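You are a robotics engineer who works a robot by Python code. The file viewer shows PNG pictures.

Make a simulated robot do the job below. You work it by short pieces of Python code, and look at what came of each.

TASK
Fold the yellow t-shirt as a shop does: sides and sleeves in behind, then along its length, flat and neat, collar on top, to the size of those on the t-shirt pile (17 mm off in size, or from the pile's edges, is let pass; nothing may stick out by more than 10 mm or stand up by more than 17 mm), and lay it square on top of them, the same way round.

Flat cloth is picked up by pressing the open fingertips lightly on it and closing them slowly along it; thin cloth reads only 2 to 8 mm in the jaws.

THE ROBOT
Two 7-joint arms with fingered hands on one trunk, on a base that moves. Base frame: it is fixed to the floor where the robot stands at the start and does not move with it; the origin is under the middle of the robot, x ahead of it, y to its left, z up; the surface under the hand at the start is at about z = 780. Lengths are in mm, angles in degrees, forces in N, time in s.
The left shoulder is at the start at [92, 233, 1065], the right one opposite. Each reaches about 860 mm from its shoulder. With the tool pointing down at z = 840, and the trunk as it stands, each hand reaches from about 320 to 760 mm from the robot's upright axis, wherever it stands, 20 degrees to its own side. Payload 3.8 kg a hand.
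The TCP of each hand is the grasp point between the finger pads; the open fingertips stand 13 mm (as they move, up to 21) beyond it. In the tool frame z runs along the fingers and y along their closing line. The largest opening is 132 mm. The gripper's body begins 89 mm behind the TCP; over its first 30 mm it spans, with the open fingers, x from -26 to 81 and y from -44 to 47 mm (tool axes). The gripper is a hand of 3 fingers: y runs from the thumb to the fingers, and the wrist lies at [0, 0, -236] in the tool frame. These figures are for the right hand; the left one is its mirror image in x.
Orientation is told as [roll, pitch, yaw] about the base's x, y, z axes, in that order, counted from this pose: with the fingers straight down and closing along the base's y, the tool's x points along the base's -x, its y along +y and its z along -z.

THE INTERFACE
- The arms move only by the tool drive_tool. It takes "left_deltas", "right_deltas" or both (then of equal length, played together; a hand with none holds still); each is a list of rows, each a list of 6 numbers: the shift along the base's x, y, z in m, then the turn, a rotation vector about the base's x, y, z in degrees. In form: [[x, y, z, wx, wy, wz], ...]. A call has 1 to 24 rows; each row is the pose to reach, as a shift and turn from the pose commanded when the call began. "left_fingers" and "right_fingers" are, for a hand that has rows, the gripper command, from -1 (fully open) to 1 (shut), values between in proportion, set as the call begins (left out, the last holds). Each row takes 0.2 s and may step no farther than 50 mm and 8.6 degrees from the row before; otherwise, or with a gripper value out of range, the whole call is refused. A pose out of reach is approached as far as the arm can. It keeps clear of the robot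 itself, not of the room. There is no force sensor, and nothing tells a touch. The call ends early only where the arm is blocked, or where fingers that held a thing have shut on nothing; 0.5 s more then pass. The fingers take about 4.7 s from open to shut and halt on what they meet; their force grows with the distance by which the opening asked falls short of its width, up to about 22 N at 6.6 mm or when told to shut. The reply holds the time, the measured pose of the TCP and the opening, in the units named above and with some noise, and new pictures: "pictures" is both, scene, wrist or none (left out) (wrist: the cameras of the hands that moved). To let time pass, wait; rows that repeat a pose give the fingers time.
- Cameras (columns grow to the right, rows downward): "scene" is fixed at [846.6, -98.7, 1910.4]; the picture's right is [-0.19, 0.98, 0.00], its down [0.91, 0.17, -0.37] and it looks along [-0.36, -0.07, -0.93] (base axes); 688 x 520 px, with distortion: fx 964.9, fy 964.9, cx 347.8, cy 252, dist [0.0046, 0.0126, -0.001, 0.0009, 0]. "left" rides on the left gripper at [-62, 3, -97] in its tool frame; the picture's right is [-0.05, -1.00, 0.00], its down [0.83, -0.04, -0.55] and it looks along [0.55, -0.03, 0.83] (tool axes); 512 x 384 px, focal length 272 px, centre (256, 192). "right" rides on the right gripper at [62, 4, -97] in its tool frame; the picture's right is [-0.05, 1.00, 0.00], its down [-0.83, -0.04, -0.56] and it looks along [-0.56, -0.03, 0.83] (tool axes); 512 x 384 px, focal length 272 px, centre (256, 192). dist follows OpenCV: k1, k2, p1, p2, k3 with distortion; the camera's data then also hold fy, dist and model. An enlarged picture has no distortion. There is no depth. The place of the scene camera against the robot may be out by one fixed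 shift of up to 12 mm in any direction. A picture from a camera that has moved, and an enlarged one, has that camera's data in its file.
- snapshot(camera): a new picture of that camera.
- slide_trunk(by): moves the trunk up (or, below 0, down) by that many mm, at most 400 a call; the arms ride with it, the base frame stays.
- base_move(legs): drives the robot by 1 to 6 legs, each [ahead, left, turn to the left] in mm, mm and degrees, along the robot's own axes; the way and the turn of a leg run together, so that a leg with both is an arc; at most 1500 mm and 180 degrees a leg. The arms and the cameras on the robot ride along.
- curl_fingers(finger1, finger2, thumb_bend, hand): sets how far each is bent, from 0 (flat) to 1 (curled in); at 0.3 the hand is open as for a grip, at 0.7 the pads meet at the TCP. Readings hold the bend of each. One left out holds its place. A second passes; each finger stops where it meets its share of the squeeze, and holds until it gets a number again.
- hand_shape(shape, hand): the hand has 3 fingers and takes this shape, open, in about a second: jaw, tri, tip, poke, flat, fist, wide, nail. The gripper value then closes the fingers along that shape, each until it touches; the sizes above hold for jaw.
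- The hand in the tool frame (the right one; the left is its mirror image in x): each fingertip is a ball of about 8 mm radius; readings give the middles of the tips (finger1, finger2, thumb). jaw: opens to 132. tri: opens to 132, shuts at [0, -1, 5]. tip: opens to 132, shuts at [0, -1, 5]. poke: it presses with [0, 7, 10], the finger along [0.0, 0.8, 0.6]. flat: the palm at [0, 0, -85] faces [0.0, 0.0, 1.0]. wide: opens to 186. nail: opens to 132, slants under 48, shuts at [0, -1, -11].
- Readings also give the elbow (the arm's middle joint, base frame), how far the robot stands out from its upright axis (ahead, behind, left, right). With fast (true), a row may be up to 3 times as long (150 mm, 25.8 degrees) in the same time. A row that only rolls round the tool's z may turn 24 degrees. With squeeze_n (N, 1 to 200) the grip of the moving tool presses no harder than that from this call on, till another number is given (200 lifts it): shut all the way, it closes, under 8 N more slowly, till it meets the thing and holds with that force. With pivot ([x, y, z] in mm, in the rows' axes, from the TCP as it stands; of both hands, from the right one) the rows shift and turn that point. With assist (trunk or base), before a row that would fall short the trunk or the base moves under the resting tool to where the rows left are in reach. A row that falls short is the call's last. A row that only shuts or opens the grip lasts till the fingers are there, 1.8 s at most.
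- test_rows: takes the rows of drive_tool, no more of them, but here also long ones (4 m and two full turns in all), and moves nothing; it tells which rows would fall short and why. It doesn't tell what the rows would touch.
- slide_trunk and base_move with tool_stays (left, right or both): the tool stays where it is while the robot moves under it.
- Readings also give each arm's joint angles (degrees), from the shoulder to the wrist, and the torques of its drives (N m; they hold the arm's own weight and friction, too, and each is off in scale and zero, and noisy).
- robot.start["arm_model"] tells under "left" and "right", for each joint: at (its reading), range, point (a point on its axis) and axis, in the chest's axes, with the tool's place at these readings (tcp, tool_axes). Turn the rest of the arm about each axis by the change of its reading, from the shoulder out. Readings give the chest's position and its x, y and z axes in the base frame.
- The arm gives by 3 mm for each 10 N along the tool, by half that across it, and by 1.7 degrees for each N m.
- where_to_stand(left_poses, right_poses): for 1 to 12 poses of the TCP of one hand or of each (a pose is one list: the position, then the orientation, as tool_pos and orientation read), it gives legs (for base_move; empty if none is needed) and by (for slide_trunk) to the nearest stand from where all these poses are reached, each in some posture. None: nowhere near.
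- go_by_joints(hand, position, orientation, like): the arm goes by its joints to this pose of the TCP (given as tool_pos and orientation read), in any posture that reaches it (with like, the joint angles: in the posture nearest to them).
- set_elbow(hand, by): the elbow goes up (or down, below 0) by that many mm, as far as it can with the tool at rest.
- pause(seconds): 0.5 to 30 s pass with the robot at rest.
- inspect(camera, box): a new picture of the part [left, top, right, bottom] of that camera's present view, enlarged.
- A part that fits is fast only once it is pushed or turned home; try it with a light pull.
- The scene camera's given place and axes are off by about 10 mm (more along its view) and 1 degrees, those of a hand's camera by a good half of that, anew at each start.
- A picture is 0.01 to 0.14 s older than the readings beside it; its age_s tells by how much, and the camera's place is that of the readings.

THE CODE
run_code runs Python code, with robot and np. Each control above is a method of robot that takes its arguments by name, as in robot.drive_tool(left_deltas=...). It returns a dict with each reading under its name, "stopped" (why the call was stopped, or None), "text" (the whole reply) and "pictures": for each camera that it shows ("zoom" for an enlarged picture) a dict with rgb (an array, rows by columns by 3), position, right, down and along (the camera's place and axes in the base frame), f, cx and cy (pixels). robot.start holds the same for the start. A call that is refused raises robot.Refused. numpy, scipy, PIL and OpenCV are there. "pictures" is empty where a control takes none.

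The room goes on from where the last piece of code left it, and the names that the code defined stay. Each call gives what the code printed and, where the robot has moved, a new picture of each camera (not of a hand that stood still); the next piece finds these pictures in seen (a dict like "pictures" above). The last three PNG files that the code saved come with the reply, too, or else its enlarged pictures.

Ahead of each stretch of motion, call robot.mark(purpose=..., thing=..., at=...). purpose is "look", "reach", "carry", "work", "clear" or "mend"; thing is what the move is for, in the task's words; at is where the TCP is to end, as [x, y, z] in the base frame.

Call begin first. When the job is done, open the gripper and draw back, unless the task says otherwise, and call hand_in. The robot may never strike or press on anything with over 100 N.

Request:
begin()

```text
The code runs in /workdir/runs/start0.
time_s: 0.0
left_tool_pos: [440.1, -24.5, 980.5]
left_orientation: [0.1, -0.1, 0.4]
left_grip_width: 131.8
left_shape: jaw
left_bend: [0.3, 0.3, 0.3]
left_fingertips: [[-12.1, 74.0, 4.6], [12.5, 73.7, 5.1], [0.1, -74.7, 3.3]]
left_joint angles: [132.7, 40.6, -70.6, 96.2, -71.5, 97.9, -2.3]
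left_joint torques: [9.56, 6.63, 5.7, 0.12, -0.01, 0.08, -0.06]
left_elbow: [397.9, 266.8, 1167.0]
right_tool_pos: [311.0, -312.1, 979.2]
right_orientation: [0.1, 0.4, -0.2]
right_grip_width: 131.8
right_shape: jaw
right_bend: [0.3, 0.3, 0.3]
right_fingertips: [[12.3, 74.3, 5.3], [-12.0, 74.1, 5.2], [-0.3, -75.3, 4.1]]
right_joint angles: [22.9, 106.5, 38.8, 132.3, 123.1, -102.4, -31.3]
right_joint torques: [5.62, 13.08, 4.78, -3.74, 0.06, -0.08, -0.03]
right_elbow: [141.1, -544.2, 1135.9]
trunk travel left (down, up): [-354.0, 127.0]
robot x, y, heading: [-2.0, 8.5, -0.1]
stands out: [530.0, 280.0, 320.0, 610.0]
chest position: [45.8, -0.0, 1053.4]
chest axes: [[0.8772, 0.0, -0.4802], [0.0, 1.0, 0.0], [0.4802, 0.0, 0.8772]]
at 0 s; pictures: scene, right, left
```

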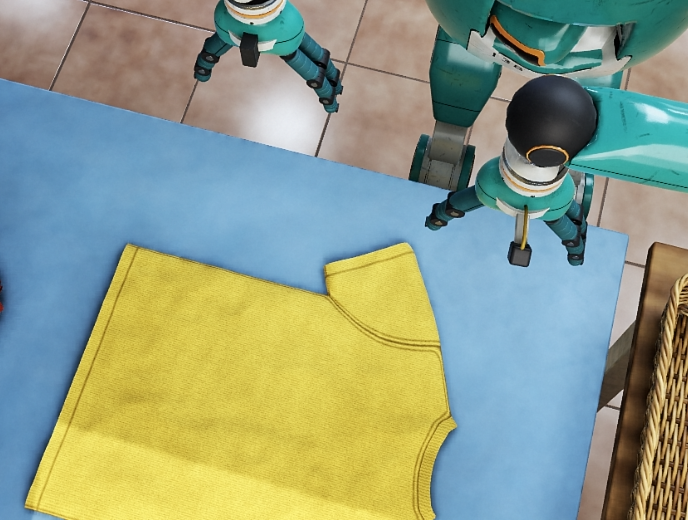

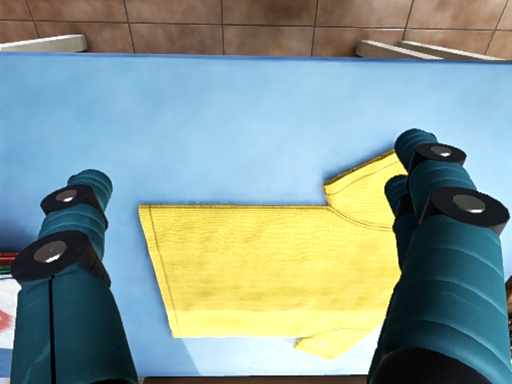

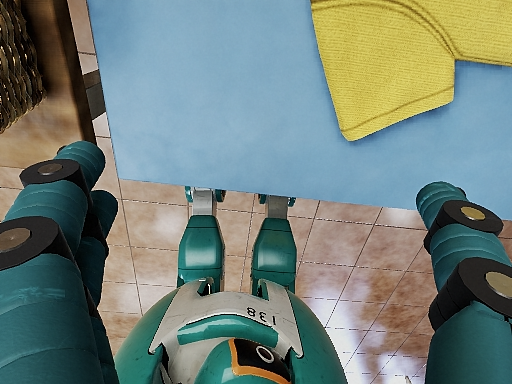

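```python
import json
s=robot.start
for k,v in s.items():
    if k=='pictures':
        for c,p in v.items():
            print(c,{a:(b if a!='rgb' else b.shape) for a,b in p.items()})
    else: print(k,v)
print([m for m in dir(robot) if not m.startswith('_')])
```

```text
stopped None
text time_s: 0.0
left_tool_pos: [440.1, -24.5, 980.5]
left_orientation: [0.1, -0.1, 0.4]
left_grip_width: 131.8
left_shape: jaw
left_bend: [0.3, 0.3, 0.3]
left_fingertips: [[-12.1, 74.0, 4.6], [12.5, 73.7, 5.1], [0.1, -74.7, 3.3]]
left_joint angles: [132.7, 40.6, -70.6, 96.2, -71.5, 97.9, -2.3]
left_joint torques: [9.56, 6.63, 5.7, 0.12, -0.01, 0.08, -0.06]
left_elbow: [397.9, 266.8, 1167.0]
right_tool_pos: [311.0, -312.1, 979.2]
right_orientation: [0.1, 0.4, -0.2]
right_grip_width: 131.8
right_shape: jaw
right_bend: [0.3, 0.3, 0.3]
right_fingertips: [[12.3, 74.3, 5.3], [-12.0, 74.1, 5.2], [-0.3, -75.3, 4.1]]
right_joint angles: [22.9, 106.5, 38.8, 132.3, 123.1, -102.4, -31.3]
right_joint torques: [5.62, 13.08, 4.78, -3.74, 0.06, -0.08, -0.03]
right_elbow: [141.1, -544.2, 1135.9]
trunk travel left (down, up): [-354.0, 127.0]
robot x, y, heading: [-2.0, 8.5, -0.1]
stands out: [530.0, 280.0, 320.0, 610.0]
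chest position: [45.8, -0.0, 1053.4]
chest axes: [[0.8772, 0.0, -0.4802], [0.0, 1.0, 0.0], [0.4802, 0.0, 0.8772]]
time_s 0.0
left_tool_pos [440.1, -24.5, 980.5]
left_orientation [0.1, -0.1, 0.4]
left_grip_width 131.8
left_shape jaw
left_bend [0.3, 0.3, 0.3]
left_fingertips [[-12.1, 74.0, 4.6], [12.5, 73.7, 5.1], [0.1, -74.7, 3.3]]
left_joint angles [132.7, 40.6, -70.6, 96.2, -71.5, 97.9, -2.3]
left_joint torques [9.56, 6.63, 5.7, 0.12, -0.01, 0.08, -0.06]
left_elbow [397.9, 266.8, 1167.0]
right_tool_pos [311.0, -312.1, 979.2]
right_orientation [0.1, 0.4, -0.2]
right_grip_width 131.8
right_shape jaw
right_bend [0.3, 0.3, 0.3]
right_fingertips [[12.3, 74.3, 5.3], [-12.0, 74.1, 5.2], [-0.3, -75.3, 4.1]]
right_joint angles [22.9, 106.5, 38.8, 132.3, 123.1, -102.4, -31.3]
right_joint torques [5.62, 13.08, 4.78, -3.74, 0.06, -0.08, -0.03]
right_elbow [141.1, -544.2, 1135.9]
trunk travel left (down, up) [-354.0, 127.0]
robot x, y, heading [-2.0, 8.5, -0.1]
stands out [530.0, 280.0, 320.0, 610.0]
chest position [45.8, -0.0, 1053.4]
chest axes [[0.8772, 0.0, -0.4802], [0.0, 1.0, 0.0], [0.4802, 0.0, 0.8772]]
scene {'position': array([ 846.6,  -98.7, 1910.4]), 'right': array([-0.1877,  0.9822,  0.    ]), 'down': array([ 0.9131,  0.1745, -0.3686]), 'along': array([-0.362 , -0.0692, -0.9296]), 'f': 964.9, 'cx': 347.8, 'cy': 252.0, 'fy': 964.9, 'dist': array([ 0.0046,  0.0126, -0.001 ,  0.0009,  0.    ]), 'model': 'radial', 'age_s': 0.079, 'rgb': (520, 688, 3)}
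right {'position': array([ 249.9, -307.8, 1076.3]), 'right': array([0.0559, 0.9984, 0.0018]), 'down': array([ 0.8339, -0.0477,  0.5499]), 'along': array([ 0.5491, -0.0292, -0.8352]), 'f': 272.2, 'cx': 256.0, 'cy': 192.0, 'age_s': 0.069, 'rgb': (384, 512, 3)}
left {'position': array([ 502.8,  -21.2, 1079.2]), 'right': array([ 0.0598, -0.9982, -0.0018]), 'down': array([-0.8315, -0.0509,  0.5532]), 'along': array([-0.5523, -0.0317, -0.833 ]), 'f': 272.2, 'cx': 256.0, 'cy': 192.0, 'age_s': 0.092, 'rgb': (384, 512, 3)}
arm_model {'left': {'at': [132.69, 40.58, -70.59, 96.21, -71.47, 97.86, -2.34], 'range': [[-66.0, 170.0], [-23.0, 147.0], [-147.0, 147.0], [2.0, 144.0], [-164.0, 164.0], [-115.0, 115.0], [-172.0, 172.0]], 'point': [[20.0, 173.9, 0.0], [35.0, 232.8, 32.7], [100.2, 251.7, 101.6], [254.0, 267.0, 268.7], [271.7, 175.4, 303.9], [267.0, -24.9, 332.6], [293.5, -24.9, 284.4]], 'axis': [[0.0, -0.9553, -0.2955], [-0.6781, -0.2172, 0.7022], [-0.6746, -0.1954, -0.7119], [0.7365, -0.113, -0.6669], [0.0234, 0.9896, -0.1418], [0.875, 0.0484, 0.4817], [-0.4822, -0.0012, 0.8761]], 'slides': [False, False, False, False, False, False, False], 'tcp': [381.0, -24.6, 125.5], 'tool_axes': [[-0.876, -0.0076, -0.4822], [-0.0072, 1.0, -0.0026], [0.4822, 0.0012, -0.8761]]}, 'right': {'at': [22.92, 106.5, 38.83, 132.26, 123.08, -102.42, -31.31], 'range': [[-66.0, 170.0], [-23.0, 147.0], [-147.0, 147.0], [2.0, 144.0], [-164.0, 164.0], [-115.0, 115.0], [-172.0, 172.0]], 'point': [[20.0, -173.9, 0.0], [27.9, -242.4, 1.5], [28.4, -335.1, 29.1], [43.5, -544.0, 118.4], [86.0, -480.7, 182.6], [156.3, -312.4, 270.2], [182.4, -312.3, 221.8]], 'axis': [[0.0, -0.9553, 0.2955], [-0.9211, -0.1151, -0.372], [0.0047, -0.9585, 0.2849], [-0.8809, 0.1309, 0.4549], [0.3472, 0.8319, 0.4329], [0.7504, -0.5233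, 0.4039], [0.4747, 0.0014, -0.8801]], 'slides': [False, False, False, False, False, False, False], 'tcp': [268.5, -312.0, 62.2], 'tool_axes': [[-0.8801, 0.0042, -0.4747], [0.003, 1.0, 0.0032], [0.4747, 0.0014, -0.8801]]}}
['Refused', 'start']
at 0 s; pictures: none, as the robot has not moved
```

```python
import cv2
from PIL import Image
from scipy.spatial.transform import Rotation as Rot
def ray(p,u,v):
    if 'dist' in p and p['dist'] is not None:
        K=np.array([[p['f'],0,p['cx']],[0,p.get('fy',p['f']),p['cy']],[0,0,1]])
        xy=cv2.undistortPoints(np.array([[[u,v]]],float),K,np.array(p['dist']))[0,0]
    else: xy=np.array([(u-p['cx'])/p['f'],(v-p['cy'])/p['f']])
    return np.array(p['along'])+xy[0]*np.array(p['right'])+xy[1]*np.array(p['down'])
def px2w(p,u,v,z=780):
    d=ray(p,u,v); o=np.array(p['position'])
    return o+d*(z-o[2])/d[2]
def w2px(p,P):
    P=np.atleast_2d(np.array(P,float))-np.array(p['position'])
    c=np.stack([P@p['right'],P@p['down'],P@p['along']],1)
    x=c[:,0]/c[:,2]; y=c[:,1]/c[:,2]
    if 'dist' in p and p['dist'] is not None:
        k1,k2,p1,p2,k3=p['dist']; r2=x*x+y*y; f=1+k1*r2+k2*r2*r2+k3*r2**3
        x,y=x*f+2*p1*x*y+p2*(r2+2*x*x), y*f+p1*(r2+2*y*y)+2*p2*x*y
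    return np.stack([p['cx']+p['f']*x,p['cy']+p.get('fy',p['f'])*y],1), c[:,2]
def save(a,name,scale=1):
    im=Image.fromarray(np.asarray(a).astype(np.uint8))
    if scale!=1: im=im.resize((int(im.width*scale),int(im.height*scale)),Image.LANCZOS)
    im.save(name)
def ortho(p,x0,x1,y0,y1,z=780,res=1.0,grid=50):
    # view from the robot: up=+x, left=+y
    xs=np.arange(x1,x0,-res); ys=np.arange(y1,y0,-res)
    X,Y=np.meshgrid(xs,ys,indexing='ij')
    uv,d=w2px(p,np.stack([X.ravel(),Y.ravel(),np.full(X.size,z)],1))
    uv[d<=0]=-1
    m=uv.reshape(X.shape+(2,)).astype(np.float32)
    im=cv2.remap(p['rgb'],m[...,0],m[...,1],cv2.INTER_CUBIC).copy()
    if grid:
        ov=im.copy()
        for x in np.arange(np.ceil(x0/grid)*grid,x1,grid):
            r=int(round((x1-x)/res)); cv2.line(ov,(0,r),(im.shape[1],r),(255,255,255),1)
        for y in np.arange(np.ceil(y0/grid)*grid,y1,grid):
            c=int(round((y1-y)/res)); cv2.line(ov,(c,0),(c,im.shape[0]),(255,255,255),1)
        im=cv2.addWeighted(ov,0.35,im,0.65,0)
        for x in np.arange(np.ceil(x0/grid)*grid,x1,grid):
            r=int(round((x1-x)/res)); cv2.putText(im,str(int(x)),(2,r-2),0,0.4,(255,0,0),1)
        for y in np.arange(np.ceil(y0/grid)*grid,y1,grid):
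            c=int(round((y1-y)/res)); cv2.putText(im,str(int(y)),(c+1,12),0,0.4,(255,0,0),1)
    return im
P0=robot.start['pictures']
save(ortho(P0['scene'],250,1150,-900,300),'o_scene.png')
save(ortho(P0['right'],250,1150,-900,300),'o_right.png')
save(P0['right']['rgb'],'right.png',2.5)
```

```text
at 0 s; pictures: o_scene.png, o_right.png, right.png
```

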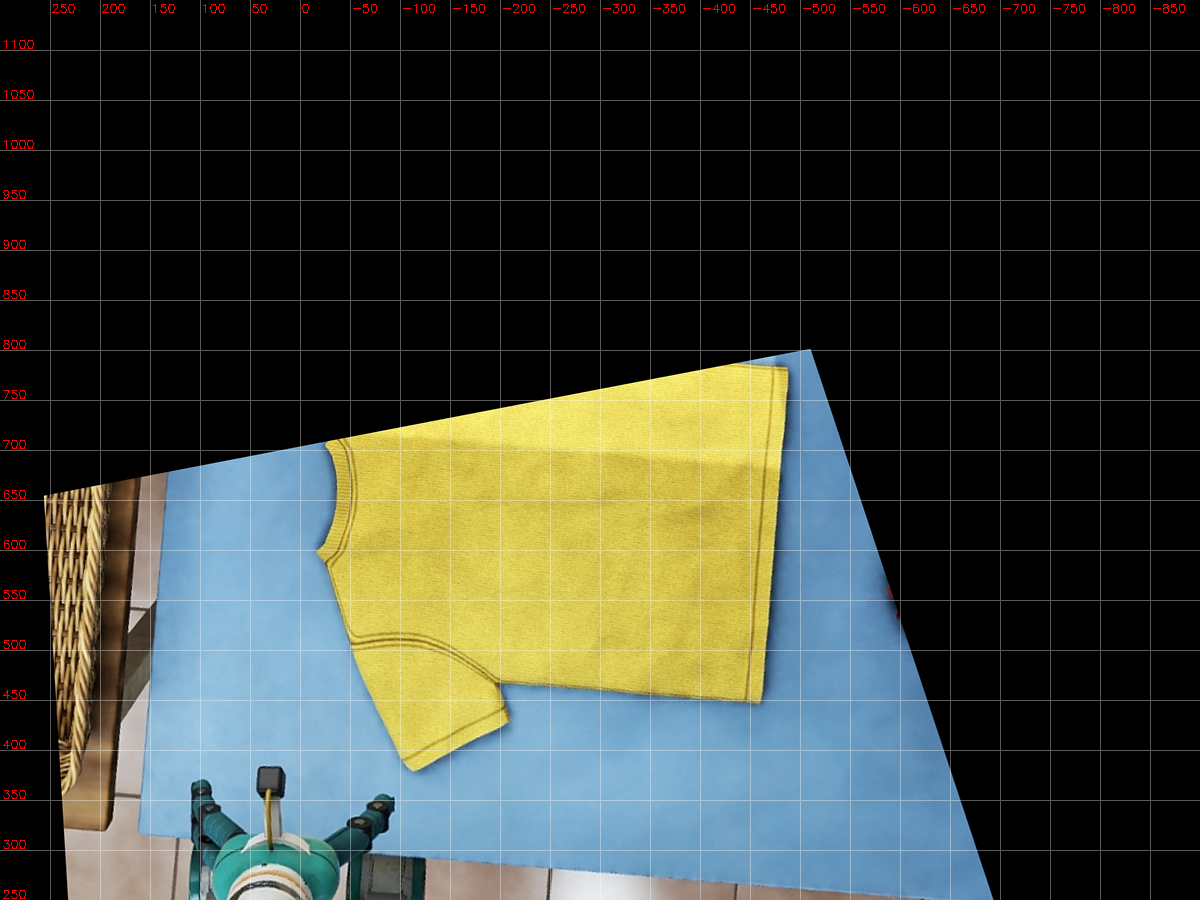

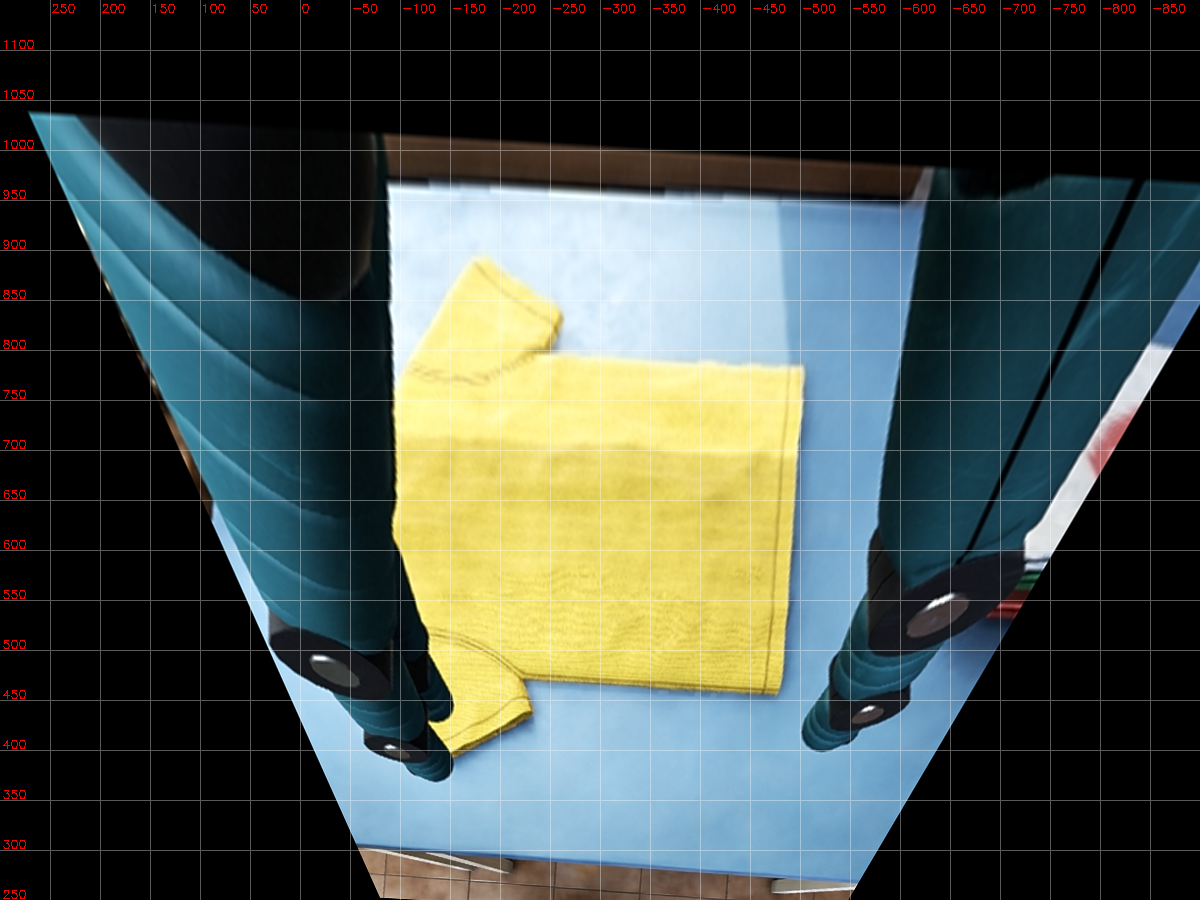

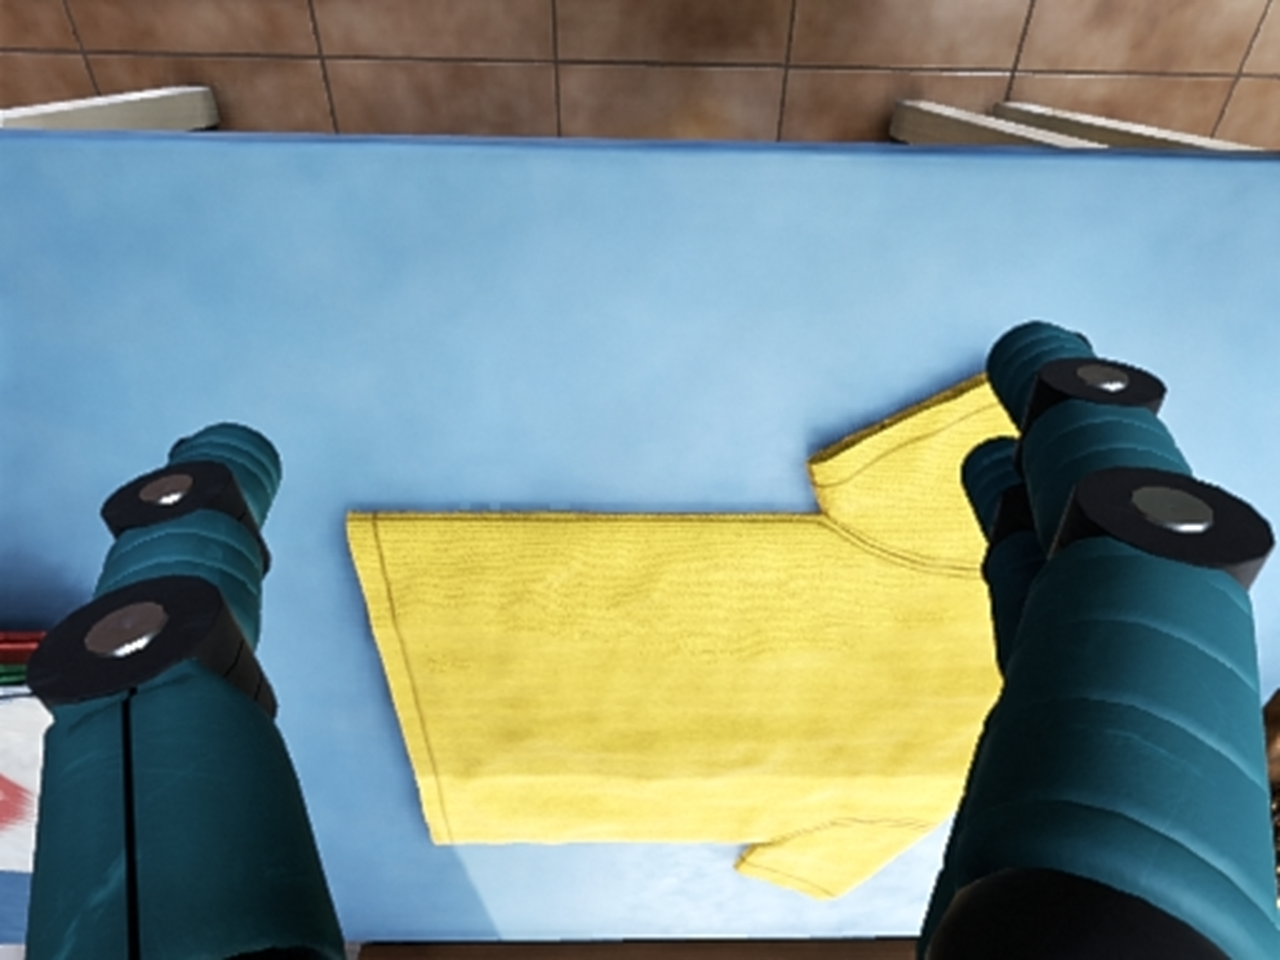

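```python
r=robot.inspect(camera='scene',box=[300,220,480,520]); print(r['text']); save(r['pictures']['zoom']['rgb'],'z1.png')
r=robot.inspect(camera='right',box=[290,130,410,230]); save(r['pictures']['zoom']['rgb'],'z2.png')
r=robot.inspect(camera='right',box=[0,220,120,384]); save(r['pictures']['zoom']['rgb'],'z3.png')
print({a:(b if a!='rgb' else b.shape) for a,b in r['pictures']['zoom'].items()})
```

```text
1.72 times; it has an f, cx and cy of its own
{'position': array([ 249.9, -307.8, 1076.3]), 'right': array([0.0559, 0.9984, 0.0018]), 'down': array([ 0.8339, -0.0477,  0.5499]), 'along': array([ 0.5491, -0.0292, -0.8352]), 'f': 637.3, 'cx': 599.4, 'cy': -65.6, 'age_s': 0.069, 'rgb': (384, 512, 3)}
at 0 s; pictures: z1.png, z2.png, z3.png
```

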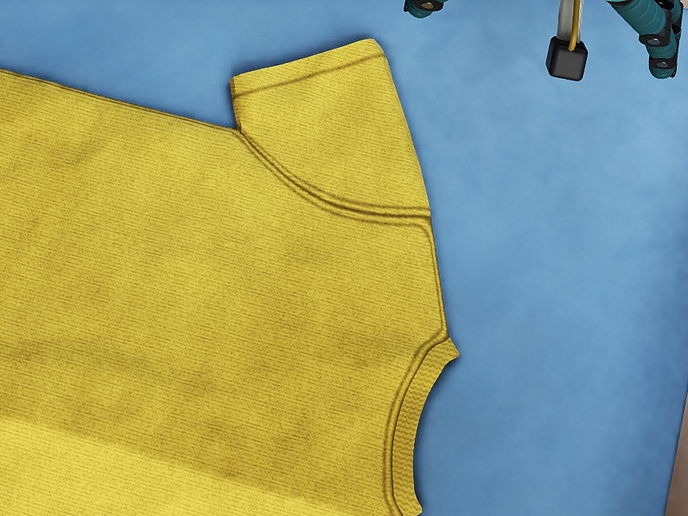

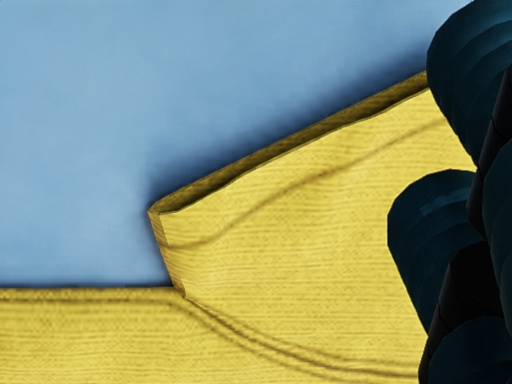

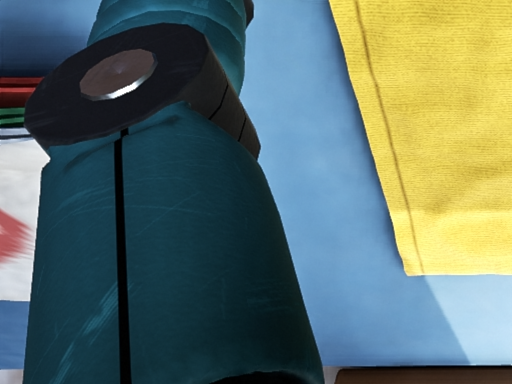

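```python
def tri(obs):
    A=np.zeros((3,3)); b=np.zeros(3)
    for p,u,v in obs:
        d=ray(p,u,v); d/=np.linalg.norm(d); M=np.eye(3)-np.outer(d,d)
        A+=M; b+=M@np.array(p['position'])
    X=np.linalg.solve(A,b)
    res=[]
    for p,u,v in obs:
        res.append(np.round(w2px(p,X)[0][0]-[u,v],1))
    return np.round(X,1),res
S,Rr,L=P0['scene'],P0['right'],P0['left']
print('armpit',px2w(S,329,295),px2w(Rr,330,205.5),px2w(L,456,59))
print('sleeve low',px2w(S,324.5,264),px2w(Rr,324,185),px2w(L,453,101))
print('sleeve top',px2w(S,408,242),px2w(L,349,141))
print('hem near',px2w(S,128,243),px2w(Rr,139,205))
print('hem far',px2w(S,25,507),px2w(Rr,173,337))
print(tri([(S,329,295),(Rr,330,205.5),(L,456,59)]))
print(tri([(Rr,330,205.5),(L,456,59)]))
print(tri([(Rr,324,185),(L,453,101)]))
print('table corner',px2w(S,628,234),px2w(L,119,179))
print('wheel',tri([(S,440,165),(L,277,200)]))
print('knee?',tri([(S,465,60),(L,275,262)]))
save(L['rgb'],'left.png',2.5); save(S['rgb'],'scene.png',2)
```

```text
armpit [ 467.05093836 -194.96456012  780.        ] [ 472.15307835 -219.78085278  780.        ] [ 475.15004483 -221.70842651  780.        ]
sleeve low [ 427.79350391 -208.51044908  780.        ] [ 438.94878529 -230.50670392  780.        ] [ 434.97818142 -237.58013414  780.        ]
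sleeve top [ 378.7456977  -110.59395226  780.        ] [ 382.74602815 -137.14609839  780.        ]
hem near [ 446.64429318 -458.29730375  780.        ] [ 456.61507948 -476.35657352  780.        ]
hem far [ 783.05483359 -485.85682018  780.        ] [ 782.8012472  -503.78597128  780.        ]
(array([ 471.9, -210.3,  784.6]), [array([-13.1,   0.3]), array([8. , 1.5]), array([-9.9,  3.6])])
(array([ 474. , -220.5,  779.7]), [array([-0.7,  1. ]), array([-1.9,  1.2])])
(array([ 435.8, -232.5,  786. ]), [array([-0.4,  0.5]), array([-0.8,  0.5])])
table corner [315.70792137 161.51393497 780.        ] [313.66898632 143.69055864 780.        ]
wheel (array([176. , -85.1, 611.4]), [array([ 0.6, -0.3]), array([ 0.4, -0.3])])
knee? (array([ 12.7, -85.2, 640.9]), [array([-6.4,  2.1]), array([-3.9,  1.8])])
at 0 s; pictures: left.png, scene.png
```

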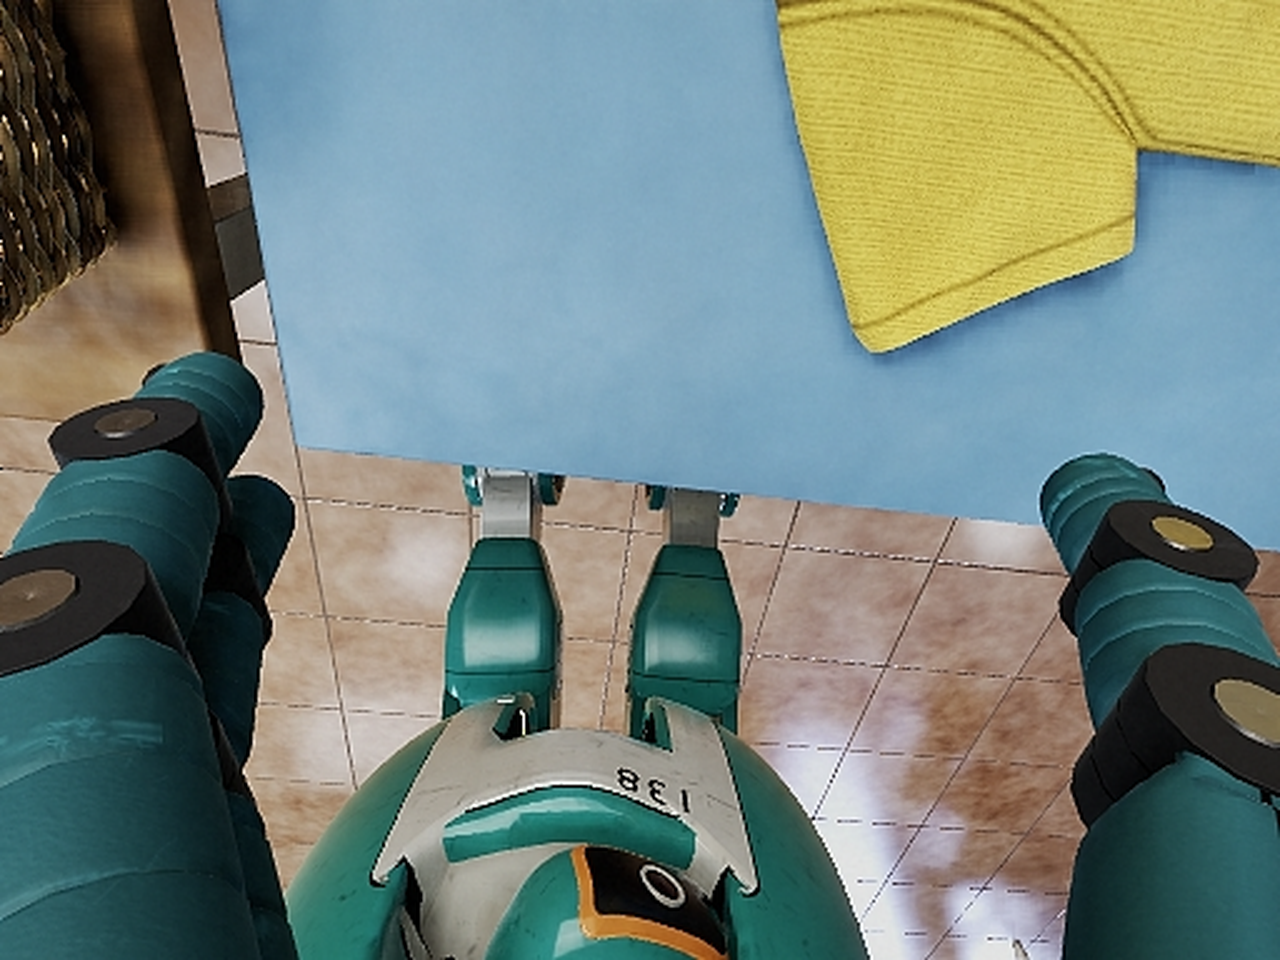

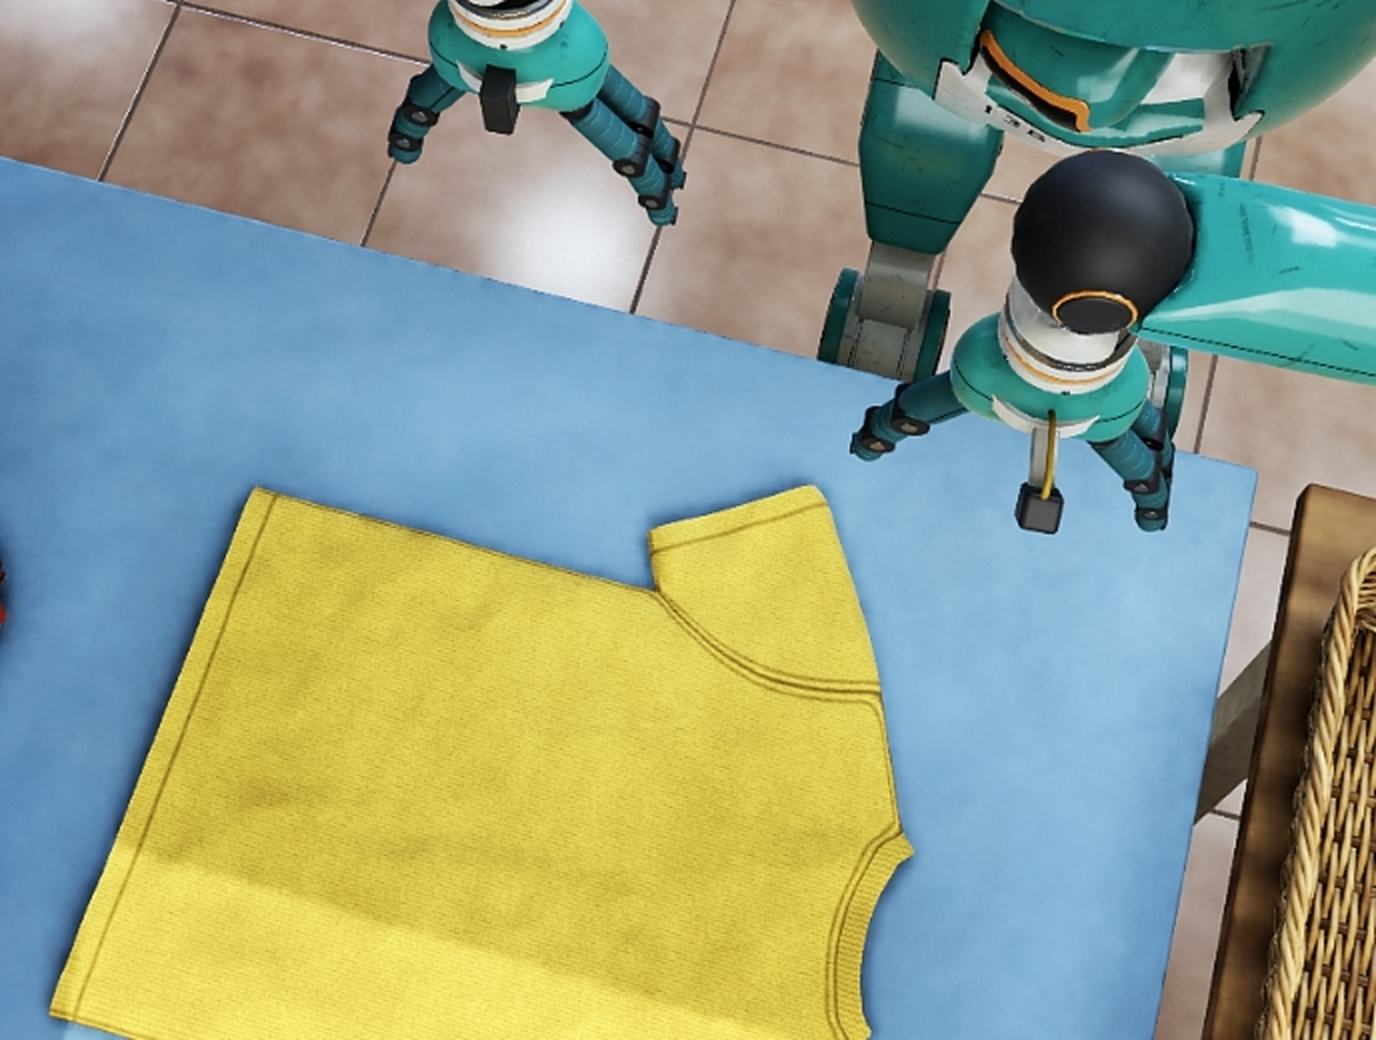

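```python
r=robot.where_to_stand(left_poses=[[400,-150,795,0,0,90],[860,-190,795,0,0,90]],right_poses=[[470,-460,795,0,0,90],[770,-485,795,0,0,90]])
print(r['text'])
r=robot.where_to_stand(left_poses=[[400,-150,795,0,0,90],[800,-150,795,0,0,90]],right_poses=[[470,-460,795,0,0,90],[770,-485,795,0,0,90]])
print(r['text'])
r=robot.where_to_stand(right_poses=[[470,-460,795,0,0,90],[770,-485,795,0,0,90]])
print(r['text'])
r=robot.inspect(camera='scene',box=[400,170,610,290]); save(r['pictures']['zoom']['rgb'],'z1.png'); Z1=r['pictures']['zoom']
r=robot.inspect(camera='scene',box=[170,0,370,130]); save(r['pictures']['zoom']['rgb'],'z2.png'); Z2=r['pictures']['zoom']
R0=np.diag([-1.,1,-1])
def Rtool(o): return Rot.from_euler('xyz',o,degrees=True).as_matrix()@R0
def tips(rd,h): return np.array(rd[h+'_tool_pos'])+np.array(rd[h+'_fingertips'])@Rtool(rd[h+'_orientation']).T
print(w2px(Z1,tips(s,'left'))[0]); print(w2px(Z2,tips(s,'right'))[0])
```

```text
legs: None
by: None
legs: None
by: None
legs: [[150.0, -375.0, 0.0], [0.0, 0.0, 15.0]]
by: 0.0
[[523.41913737 360.62365942]
 [529.93940855 290.36700616]
 [ 64.87813843 246.24891329]]
[[507.73178456 348.76435163]
 [491.86175776 413.05310669]
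 [ 50.99331687 304.25030589]]
at 0 s; pictures: scene, z1.png, z2.png
```

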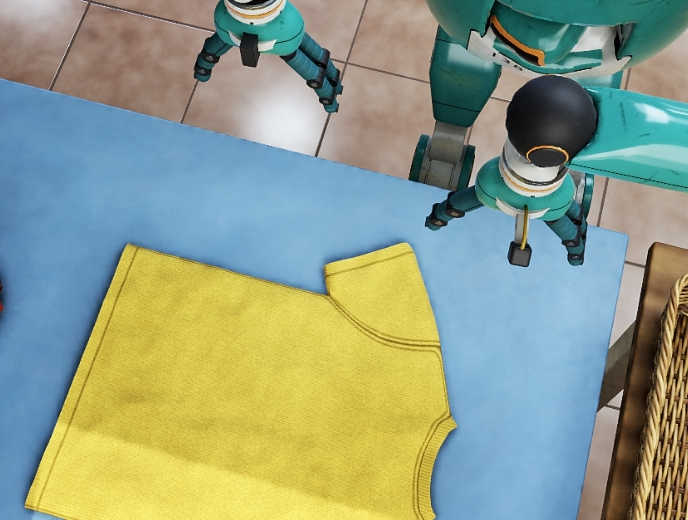

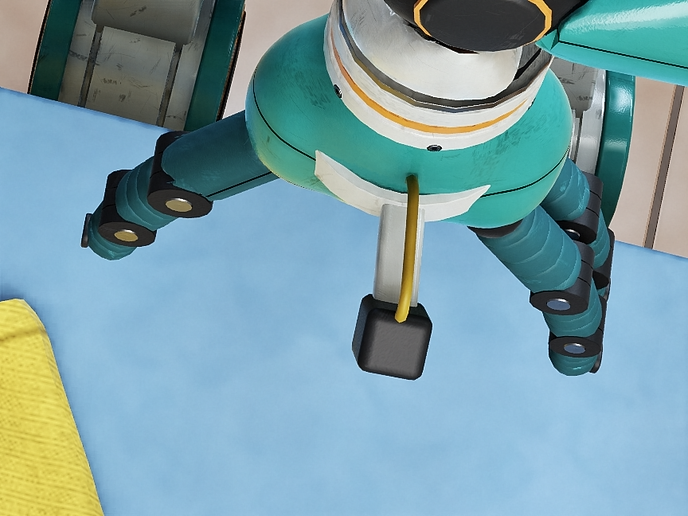

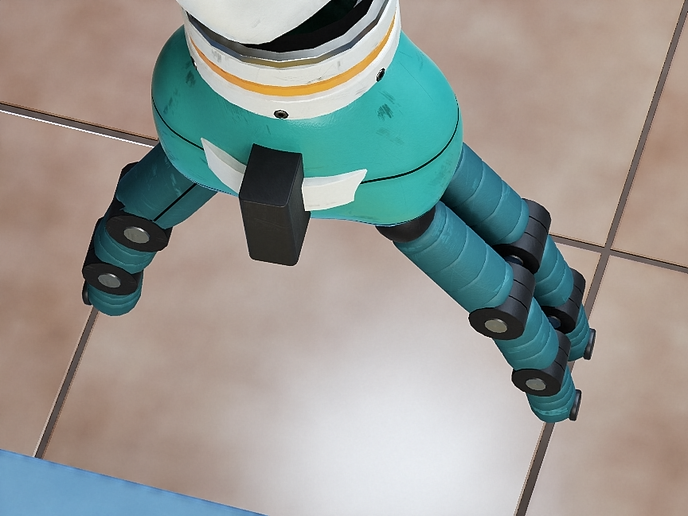

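```python
from scipy.optimize import least_squares
AM=s['arm_model']
def fk_chest(h,q):
    m=AM[h]; R=np.eye(3); t=np.zeros(3); pts=[]
    for i in range(7):
        a=np.array(m['axis'][i]); a=a/np.linalg.norm(a); p=np.array(m['point'][i])
        pts.append(R@p+t)
        Ri=Rot.from_rotvec(a*np.radians(q[i]-m['at'][i])).as_matrix()
        t=t+R@(p-Ri@p); R=R@Ri
    return R@np.array(m['tcp'])+t, R@np.array(m['tool_axes']).T, np.array(pts)
def chest(rd): return np.array(rd['chest position']),np.array(rd['chest axes']).T
def fk(h,q,ch):
    p,R,pts=fk_chest(h,q); return ch[0]+ch[1]@p, ch[1]@R, ch[0]+pts@ch[1].T
def ik(h,P,R,ch,q0,w=0.02):
    rg=np.array(AM[h]['range']); lo,hi=rg[:,0]+3,rg[:,1]-3
    q0=np.clip(q0,lo+.01,hi-.01)
    def f(q):
        p,Rr_,_=fk(h,q,ch)
        return np.r_[p-P,np.degrees(Rot.from_matrix(Rr_@R.T).as_rotvec())*3,w*(q-q0)]
    so=least_squares(f,q0,bounds=(lo,hi),max_nfev=60)
    e=so.fun
    return so.x,np.linalg.norm(e[:3]),np.linalg.norm(e[3:6])/3
ch0=chest(s)
for h in('left','right'):
    p,R,pts=fk(h,s[h+'_joint angles'],ch0); print(p.round(1),R.round(2),pts.round(0),sep='\n')
def chest_at(x,y,th,ch=ch0,b0=(-2,8.5,-0.1)):
    Rz=Rot.from_euler('z',th-b0[2],degrees=True).as_matrix()
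    return Rz@(ch[0]-[b0[0],b0[1],0])+[x,y,0], Rz@ch[1]
def ori(yaw,tx=0,ty=0):
    # tx: fingers lean toward +x ; ty: toward +y
    return Rot.from_rotvec(np.radians([ty,-tx,0])).as_matrix()@Rtool([0,0,yaw])
for bx in (80,120,150):
  ch=chest_at(bx,-290,-4.3)
  for h,P in(('left',[865,-175,798]),('left',[830,-150,798]),('left',[800,-150,798]),('right',[770,-485,798]),('left',[400,-150,798]),('right',[465,-455,798])):
    out=[]
    for tx in (0,10,20,30):
        q,e,ea=ik(h,np.array(P),ori(0,tx),ch,np.array(s[h+'_joint angles']))
        out.append((tx,round(e,1),round(q[3])))
    print(bx,h,P,out)
```

```text
[440.5 -24.3 980.6]
[[-1.   -0.01  0.  ]
 [-0.01  1.    0.  ]
 [-0.    0.   -1.  ]]
[[  63.  174. 1044.]
 [  92.  233. 1065.]
 [ 182.  252. 1094.]
 [ 398.  267. 1167.]
 [ 430.  176. 1190.]
 [ 440.  -25. 1217.]
 [ 440.  -25. 1162.]]
[ 310.9 -311.9  978.7]
[[-1.    0.   -0.01]
 [ 0.    1.    0.  ]
 [ 0.01  0.   -1.  ]]
[[  63. -174. 1044.]
 [  71. -242. 1041.]
 [  85. -335. 1065.]
 [ 141. -544. 1136.]
 [ 209. -481. 1172.]
 [ 313. -312. 1215.]
 [ 312. -312. 1160.]]
80 left [865, -175, 798] [(0, np.float64(20.9), 11), (10, np.float64(6.8), 11), (20, np.float64(0.0), 40), (30, np.float64(0.0), 59)]
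80 left [830, -150, 798] [(0, np.float64(7.3), 11), (10, np.float64(0.0), 40), (20, np.float64(0.0), 61), (30, np.float64(0.0), 75)]
80 left [800, -150, 798] [(0, np.float64(0.0), 30), (10, np.float64(0.0), 57), (20, np.float64(0.0), 73), (30, np.float64(0.0), 84)]
80 right [770, -485, 798] [(0, np.float64(0.1), 28), (10, np.float64(0.0), 55), (20, np.float64(82.3), 95), (30, np.float64(76.0), 97)]
80 left [400, -150, 798] [(0, np.float64(11.7), 141), (10, np.float64(25.4), 141), (20, np.float64(38.5), 141), (30, np.float64(49.4), 141)]
80 right [465, -455, 798] [(0, np.float64(13.5), 125), (10, np.float64(9.6), 131), (20, np.float64(8.2), 138), (30, np.float64(11.5), 141)]
120 left [865, -175, 798] [(0, np.float64(6.8), 11), (10, np.float64(0.0), 41), (20, np.float64(0.0), 61), (30, np.float64(0.0), 75)]
120 left [830, -150, 798] [(0, np.float64(0.0), 39), (10, np.float64(0.0), 61), (20, np.float64(0.0), 76), (30, np.float64(0.0), 87)]
120 left [800, -150, 798] [(0, np.float64(0.0), 56), (10, np.float64(0.0), 73), (20, np.float64(0.0), 86), (30, np.float64(0.0), 96)]
120 right [770, -485, 798] [(0, np.float64(78.7), 93), (10, np.float64(0.0), 72), (20, np.float64(61.5), 98), (30, np.float64(54.7), 101)]
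120 left [400, -150, 798] [(0, np.float64(24.8), 141), (10, np.float64(37.9), 141), (20, np.float64(49.6), 141), (30, np.float64(54.5), 141)]
120 right [465, -455, 798] [(0, np.float64(9.1), 131), (10, np.float64(6.9), 138), (20, np.float64(11.1), 141), (30, np.float64(24.5), 141)]
150 left [865, -175, 798] [(0, np.float64(0.0), 31), (10, np.float64(0.0), 57), (20, np.float64(0.0), 73), (30, np.float64(0.0), 84)]
150 left [830, -150, 798] [(0, np.float64(0.0), 56), (10, np.float64(0.0), 73), (20, np.float64(0.0), 86), (30, np.float64(0.0), 96)]
150 left [800, -150, 798] [(0, np.float64(0.0), 69), (10, np.float64(0.0), 83), (20, np.float64(0.0), 94), (30, np.float64(0.0), 103)]
150 right [770, -485, 798] [(0, np.float64(0.0), 68), (10, np.float64(0.0), 82), (20, np.float64(48.0), 101), (30, np.float64(41.1), 105)]
150 left [400, -150, 798] [(0, np.float64(34.4), 141), (10, np.float64(46.7), 141), (20, np.float64(56.3), 141), (30, np.float64(57.0), 141)]
150 right [465, -455, 798] [(0, np.float64(7.0), 137), (10, np.float64(8.1), 141), (20, np.float64(20.6), 141), (30, np.float64(34.9), 141)]
at 0 s; pictures: none, as the robot has not moved
```

```python
from scipy.spatial.transform import Slerp
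RD=dict(s)
CMD={h:(np.array(s[h+'_tool_pos']),Rtool(s[h+'_orientation'])) for h in('left','right')}
def rows_from(h,poses,base=None):
    P0_,R0_=base or CMD[h]
    return [[*((np.array(P)-P0_)/1000).tolist(),*np.degrees(Rot.from_matrix(R@R0_.T).as_rotvec()).tolist()] for P,R in poses]
def interp(a,b,n,ease=False):
    sl=Slerp([0,1],Rot.from_matrix([a[1],b[1]])); out=[]
    for i in range(1,n+1):
        u=i/n
        if ease: u=0.5*u+0.5*(u*u*(3-2*u))
        out.append((np.array(a[0])*(1-u)+np.array(b[0])*u,sl(u).as_matrix()))
    return out
def as_if(pose,B,Bnow=None):
    Bnow=Bnow or RD['robot x, y, heading']
    Rz=Rot.from_euler('z',Bnow[2]-B[2],degrees=True).as_matrix()
    return Rz@(np.array(pose[0],float)-[B[0],B[1],0])+[Bnow[0],Bnow[1],0], Rz@pose[1]
def test(h,poses,B=None):
    if B is not None: poses=[as_if(p,B) for p in poses]
    return robot.test_rows(**{h+'_deltas':rows_from(h,poses)})['text']
for bx in (-20,20):
  B=(bx,-300,-4.5)
  for yl in (-94.5,85.5):
    print(bx,'L',yl,test('left',[([400,-140,900],ori(yl)),([400,-140,798],ori(yl)),([540,-150,930],ori(yl)),([700,-165,815],ori(yl,-15))],B))
  for yr in (-94.5,85.5,-4.5):
    print(bx,'R',yr,test('right',[([470,-450,900],ori(yr)),([470,-450,798],ori(yr)),([530,-455,850],ori(yr)),([590,-460,815],ori(yr,-25))],B))
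```

```text
-20 L -94.5 left hand would fall short: row 4 (row 4: joint 7 at its end (1 is at the shoulder); short by 46.0 mm and 4.0 degrees; no clear posture reaches the last pose from here; it does with the base 100.0 mm ahead and 0.0 to the left; it does with the tool turned by [0.0, -30.0, 1.0] degrees about the base axes; with assist the robot looks for a place from which the rows are in reach)
left fingertips at the last pose, as now bent (base frame): [[776.0, 186.0, 791.0], [776.0, 210.0, 791.0], [632.0, 198.0, 831.0]]
-20 L 85.5 left hand would fall short: row 4 (row 4: the arm is stretched; short by 47.0 mm and 4.0 degrees; no clear posture reaches the last pose from here; it does with the base 100.0 mm ahead and 0.0 to the left; it does with the tool turned by [0.0, -30.0, 1.0] degrees about the base axes; with assist the robot looks for a place from which the rows are in reach)
left fingertips at the last pose, as now bent (base frame): [[633.0, 210.0, 829.0], [633.0, 186.0, 830.0], [777.0, 198.0, 792.0]]
-20 R -94.5 right hand would fall short: row 4 (row 4: the arm is stretched; short by 9.0 mm and 3.0 degrees; the last pose is in reach with the trunk moved by -150.0 mm; with assist the robot looks for a place from which the rows are in reach)
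right fingertips at the last pose, as now bent (base frame): [[684.0, -93.0, 779.0], [684.0, -117.0, 780.0], [549.0, -104.0, 843.0]]
-20 R 85.5 right hand would fall short: row 1, 2, 3, 4 (row 1: joint 2 at its end (1 is at the shoulder); short by 71.0 mm and 22.0 degrees; the last pose is in reach with the trunk moved by -150.0 mm; with assist the robot looks for a place from which the rows are in reach)
right fingertips at the last pose, as now bent (base frame): [[549.0, -116.0, 842.0], [549.0, -92.0, 841.0], [685.0, -105.0, 780.0]]
-20 R -4.5 right hand would fall short: row 1, 2, 3, 4 (row 1: joint 2 at its end (1 is at the shoulder); short by 72.0 mm and 0.0 degrees; the last pose is in reach with the trunk moved by -150.0 mm; with assist the robot looks for a place from which the rows are in reach)
right fingertips at the last pose, as now bent (base frame): [[605.0, -30.0, 813.0], [627.0, -30.0, 803.0], [617.0, -179.0, 814.0]]
20 L -94.5 left hand would fall short: row 4 (row 4: the arm is stretched; short by 11.0 mm and 1.0 degrees; the last pose is in reach with the trunk moved by -100.0 mm; with assist the robot looks for a place from which the rows are in reach)
left fingertips at the last pose, as now bent (base frame): [[736.0, 183.0, 791.0], [736.0, 207.0, 791.0], [592.0, 195.0, 831.0]]
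20 L 85.5 left hand would fall short: row 4 (row 4: the arm is stretched; short by 11.0 mm and 1.0 degrees; the last pose is in reach with the trunk moved by -100.0 mm; with assist the robot looks for a place from which the rows are in reach)
left fingertips at the last pose, as now bent (base frame): [[593.0, 207.0, 829.0], [593.0, 183.0, 830.0], [737.0, 195.0, 792.0]]
20 R -94.5 right hand would fall short: row 1, 2 (row 1: the arm would meet the other arm; short by 3.0 mm and 1.0 degrees; another posture of the arm reaches the last pose; with assist the robot looks for a place from which the rows are in reach)
right fingertips at the last pose, as now bent (base frame): [[644.0, -96.0, 779.0], [644.0, -120.0, 780.0], [509.0, -107.0, 843.0]]
20 R 85.5 right hand would fall short: row 1, 2, 3, 4 (row 1: joint 2 at its end (1 is at the shoulder); short by 49.0 mm and 16.0 degrees; another posture of the arm reaches the last pose; with assist the robot looks for a place from which the rows are in reach)
right fingertips at the last pose, as now bent (base frame): [[510.0, -119.0, 842.0], [509.0, -95.0, 841.0], [645.0, -108.0, 780.0]]
20 R -4.5 right hand would fall short: row 1, 2, 3, 4 (row 1: joint 2 at its end (1 is at the shoulder); short by 49.0 mm and 0.0 degrees; another posture of the arm reaches the last pose; with assist the robot looks for a place from which the rows are in reach)
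right fingertips at the last pose, as now bent (base frame): [[565.0, -33.0, 813.0], [587.0, -34.0, 803.0], [577.0, -182.0, 814.0]]
at 0 s; pictures: scene
```

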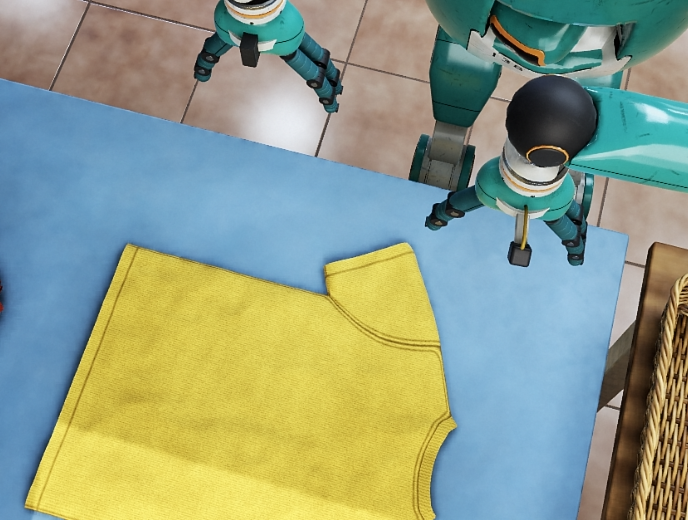

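```python
rng=np.random.default_rng(0)
def sols(h,P,R,ch,n=40):
    rg=np.array(AM[h]['range']); out=[]
    for i in range(n):
        q0=rng.uniform(rg[:,0],rg[:,1])
        q,e,ea=ik(h,np.array(P,float),R,ch,q0,w=0.002)
        if e<1 and ea<0.5:
            marg=np.min(np.minimum(q-rg[:,0],rg[:,1]-q))
            out.append((marg,q,fk(h,q,ch)[2][3]))
    out.sort(key=lambda a:-a[0]); return out
ch=chest_at(40,-300,-4.5)
import time; t0=time.time()
for P in([470,-450,798],[600,-460,815]):
    print(P)
    for m,q,el in sols('right',P,ori(-4.5),ch,30)[:12]: print('  ',round(m),q.round(0),el.round(0))
print(time.time()-t0)
```

```text
[470, -450, 798]
   16 [ 93.  54. -57. 118.  82. -99.  -8.] [ 377. -731.  992.]
   9 [  87.   50.  -49.  118.   78. -106.   -9.] [ 373. -722.  958.]
   6 [ 158.   44. -141.  117.  -59.   37.  159.] [ 365. -610. 1264.]
   3 [ 160.   41. -144.  117.  -54.   34.  155.] [ 362. -595. 1272.]
   3 [  82.   46.  -42.  118. -105.  112.  169.] [ 368. -711.  930.]
   3 [  82.   46.  -42.  118.   75. -112.  -11.] [ 368. -711.  930.]
   3 [  82.   46.  -42.  118. -105.  112.  169.] [ 368. -711.  930.]
   3 [ 143.   55. -121.  118.  -75.   54.  169.] [ 377. -677. 1205.]
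   3 [  82.   46.  -42.  118.   75. -112.  -11.] [ 368. -711.  930.]
[600, -460, 815]
   36 [ 134.   50. -111.   86.  113.  -66.  -35.] [ 404. -658. 1161.]
   24 [108.  50. -70.  86.  88. -91. -30.] [ 408. -689. 1049.]
   20 [104.  49. -64.  86. -95.  95. 150.] [ 407. -688. 1030.]
   20 [104.  48. -63.  86. -96.  95. 150.] [ 407. -688. 1028.]
   17 [102.  47. -60.  86.  82. -98. -30.] [ 407. -686. 1016.]
   3 [  91.   38.  -39.   86.   66. -112.  -35.] [ 402. -660.  951.]
   3 [  91.   38.  -39.   86. -114.  112.  145.] [ 402. -660.  951.]
   3 [  91.   38.  -39.   86.   66. -112.  -35.] [ 402. -660.  951.]
2.9275615215301514
at 0 s; pictures: none, as the robot has not moved
```

```python
def upd(r,sync=()):
    global RD
    for k,v in r.items():
        if k not in('pictures','text'): RD[k]=v
    for h in sync: CMD[h]=(np.array(RD[h+'_tool_pos']),Rtool(RD[h+'_orientation']))
robot.mark(purpose='reach',thing='yellow t-shirt',at=[310,-640,980])
r=robot.base_move(legs=[[56,-306,-4.4]])
upd(r,('left','right')); print(r['text'])
PA={c:robot.snapshot(camera=c)['pictures'][c] for c in('right','left','scene')}
save(PA['right']['rgb'],'right.png',2.5)
save(ortho(PA['right'],400,900,-1050,-450,z=830,res=0.6),'o_right.png')
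```

```text
time_s: 3.3
left_tool_pos: [482.6, -370.2, 980.4]
left_orientation: [0.1, -0.1, -3.9]
left_grip_width: 131.8
left_shape: jaw
left_bend: [0.3, 0.3, 0.3]
left_fingertips: [[-12.1, 74.0, 4.6], [12.5, 73.7, 5.1], [0.1, -74.7, 3.3]]
left_joint angles: [132.7, 40.6, -70.6, 96.2, -71.5, 97.9, -2.3]
left_joint torques: [9.26, 6.36, 5.55, 0.66, 0.06, -0.02, -0.01]
left_elbow: [462.1, -76.0, 1167.0]
right_tool_pos: [332.0, -646.6, 978.9]
right_orientation: [0.1, 0.4, -4.6]
right_grip_width: 131.8
right_shape: jaw
right_bend: [0.3, 0.3, 0.3]
right_fingertips: [[12.3, 74.3, 5.3], [-12.0, 74.1, 5.2], [-0.3, -75.3, 4.1]]
right_joint angles: [22.9, 106.5, 38.8, 132.3, 123.1, -102.4, -31.3]
right_joint torques: [5.45, 13.33, 4.32, -3.59, 0.05, -0.08, -0.04]
right_elbow: [144.1, -864.9, 1136.1]
trunk travel left (down, up): [-354.0, 127.0]
robot x, y, heading: [46.9, -312.7, -4.3]
stands out: [530.0, 280.0, 320.0, 610.0]
chest position: [90.9, -315.7, 1053.5]
chest axes: [[0.8745, -0.0661, -0.4804], [0.0753, 0.9972, -0.0001], [0.4791, -0.0361, 0.877]]
at 3 s; pictures: scene, right, left, right.png, o_right.png
```

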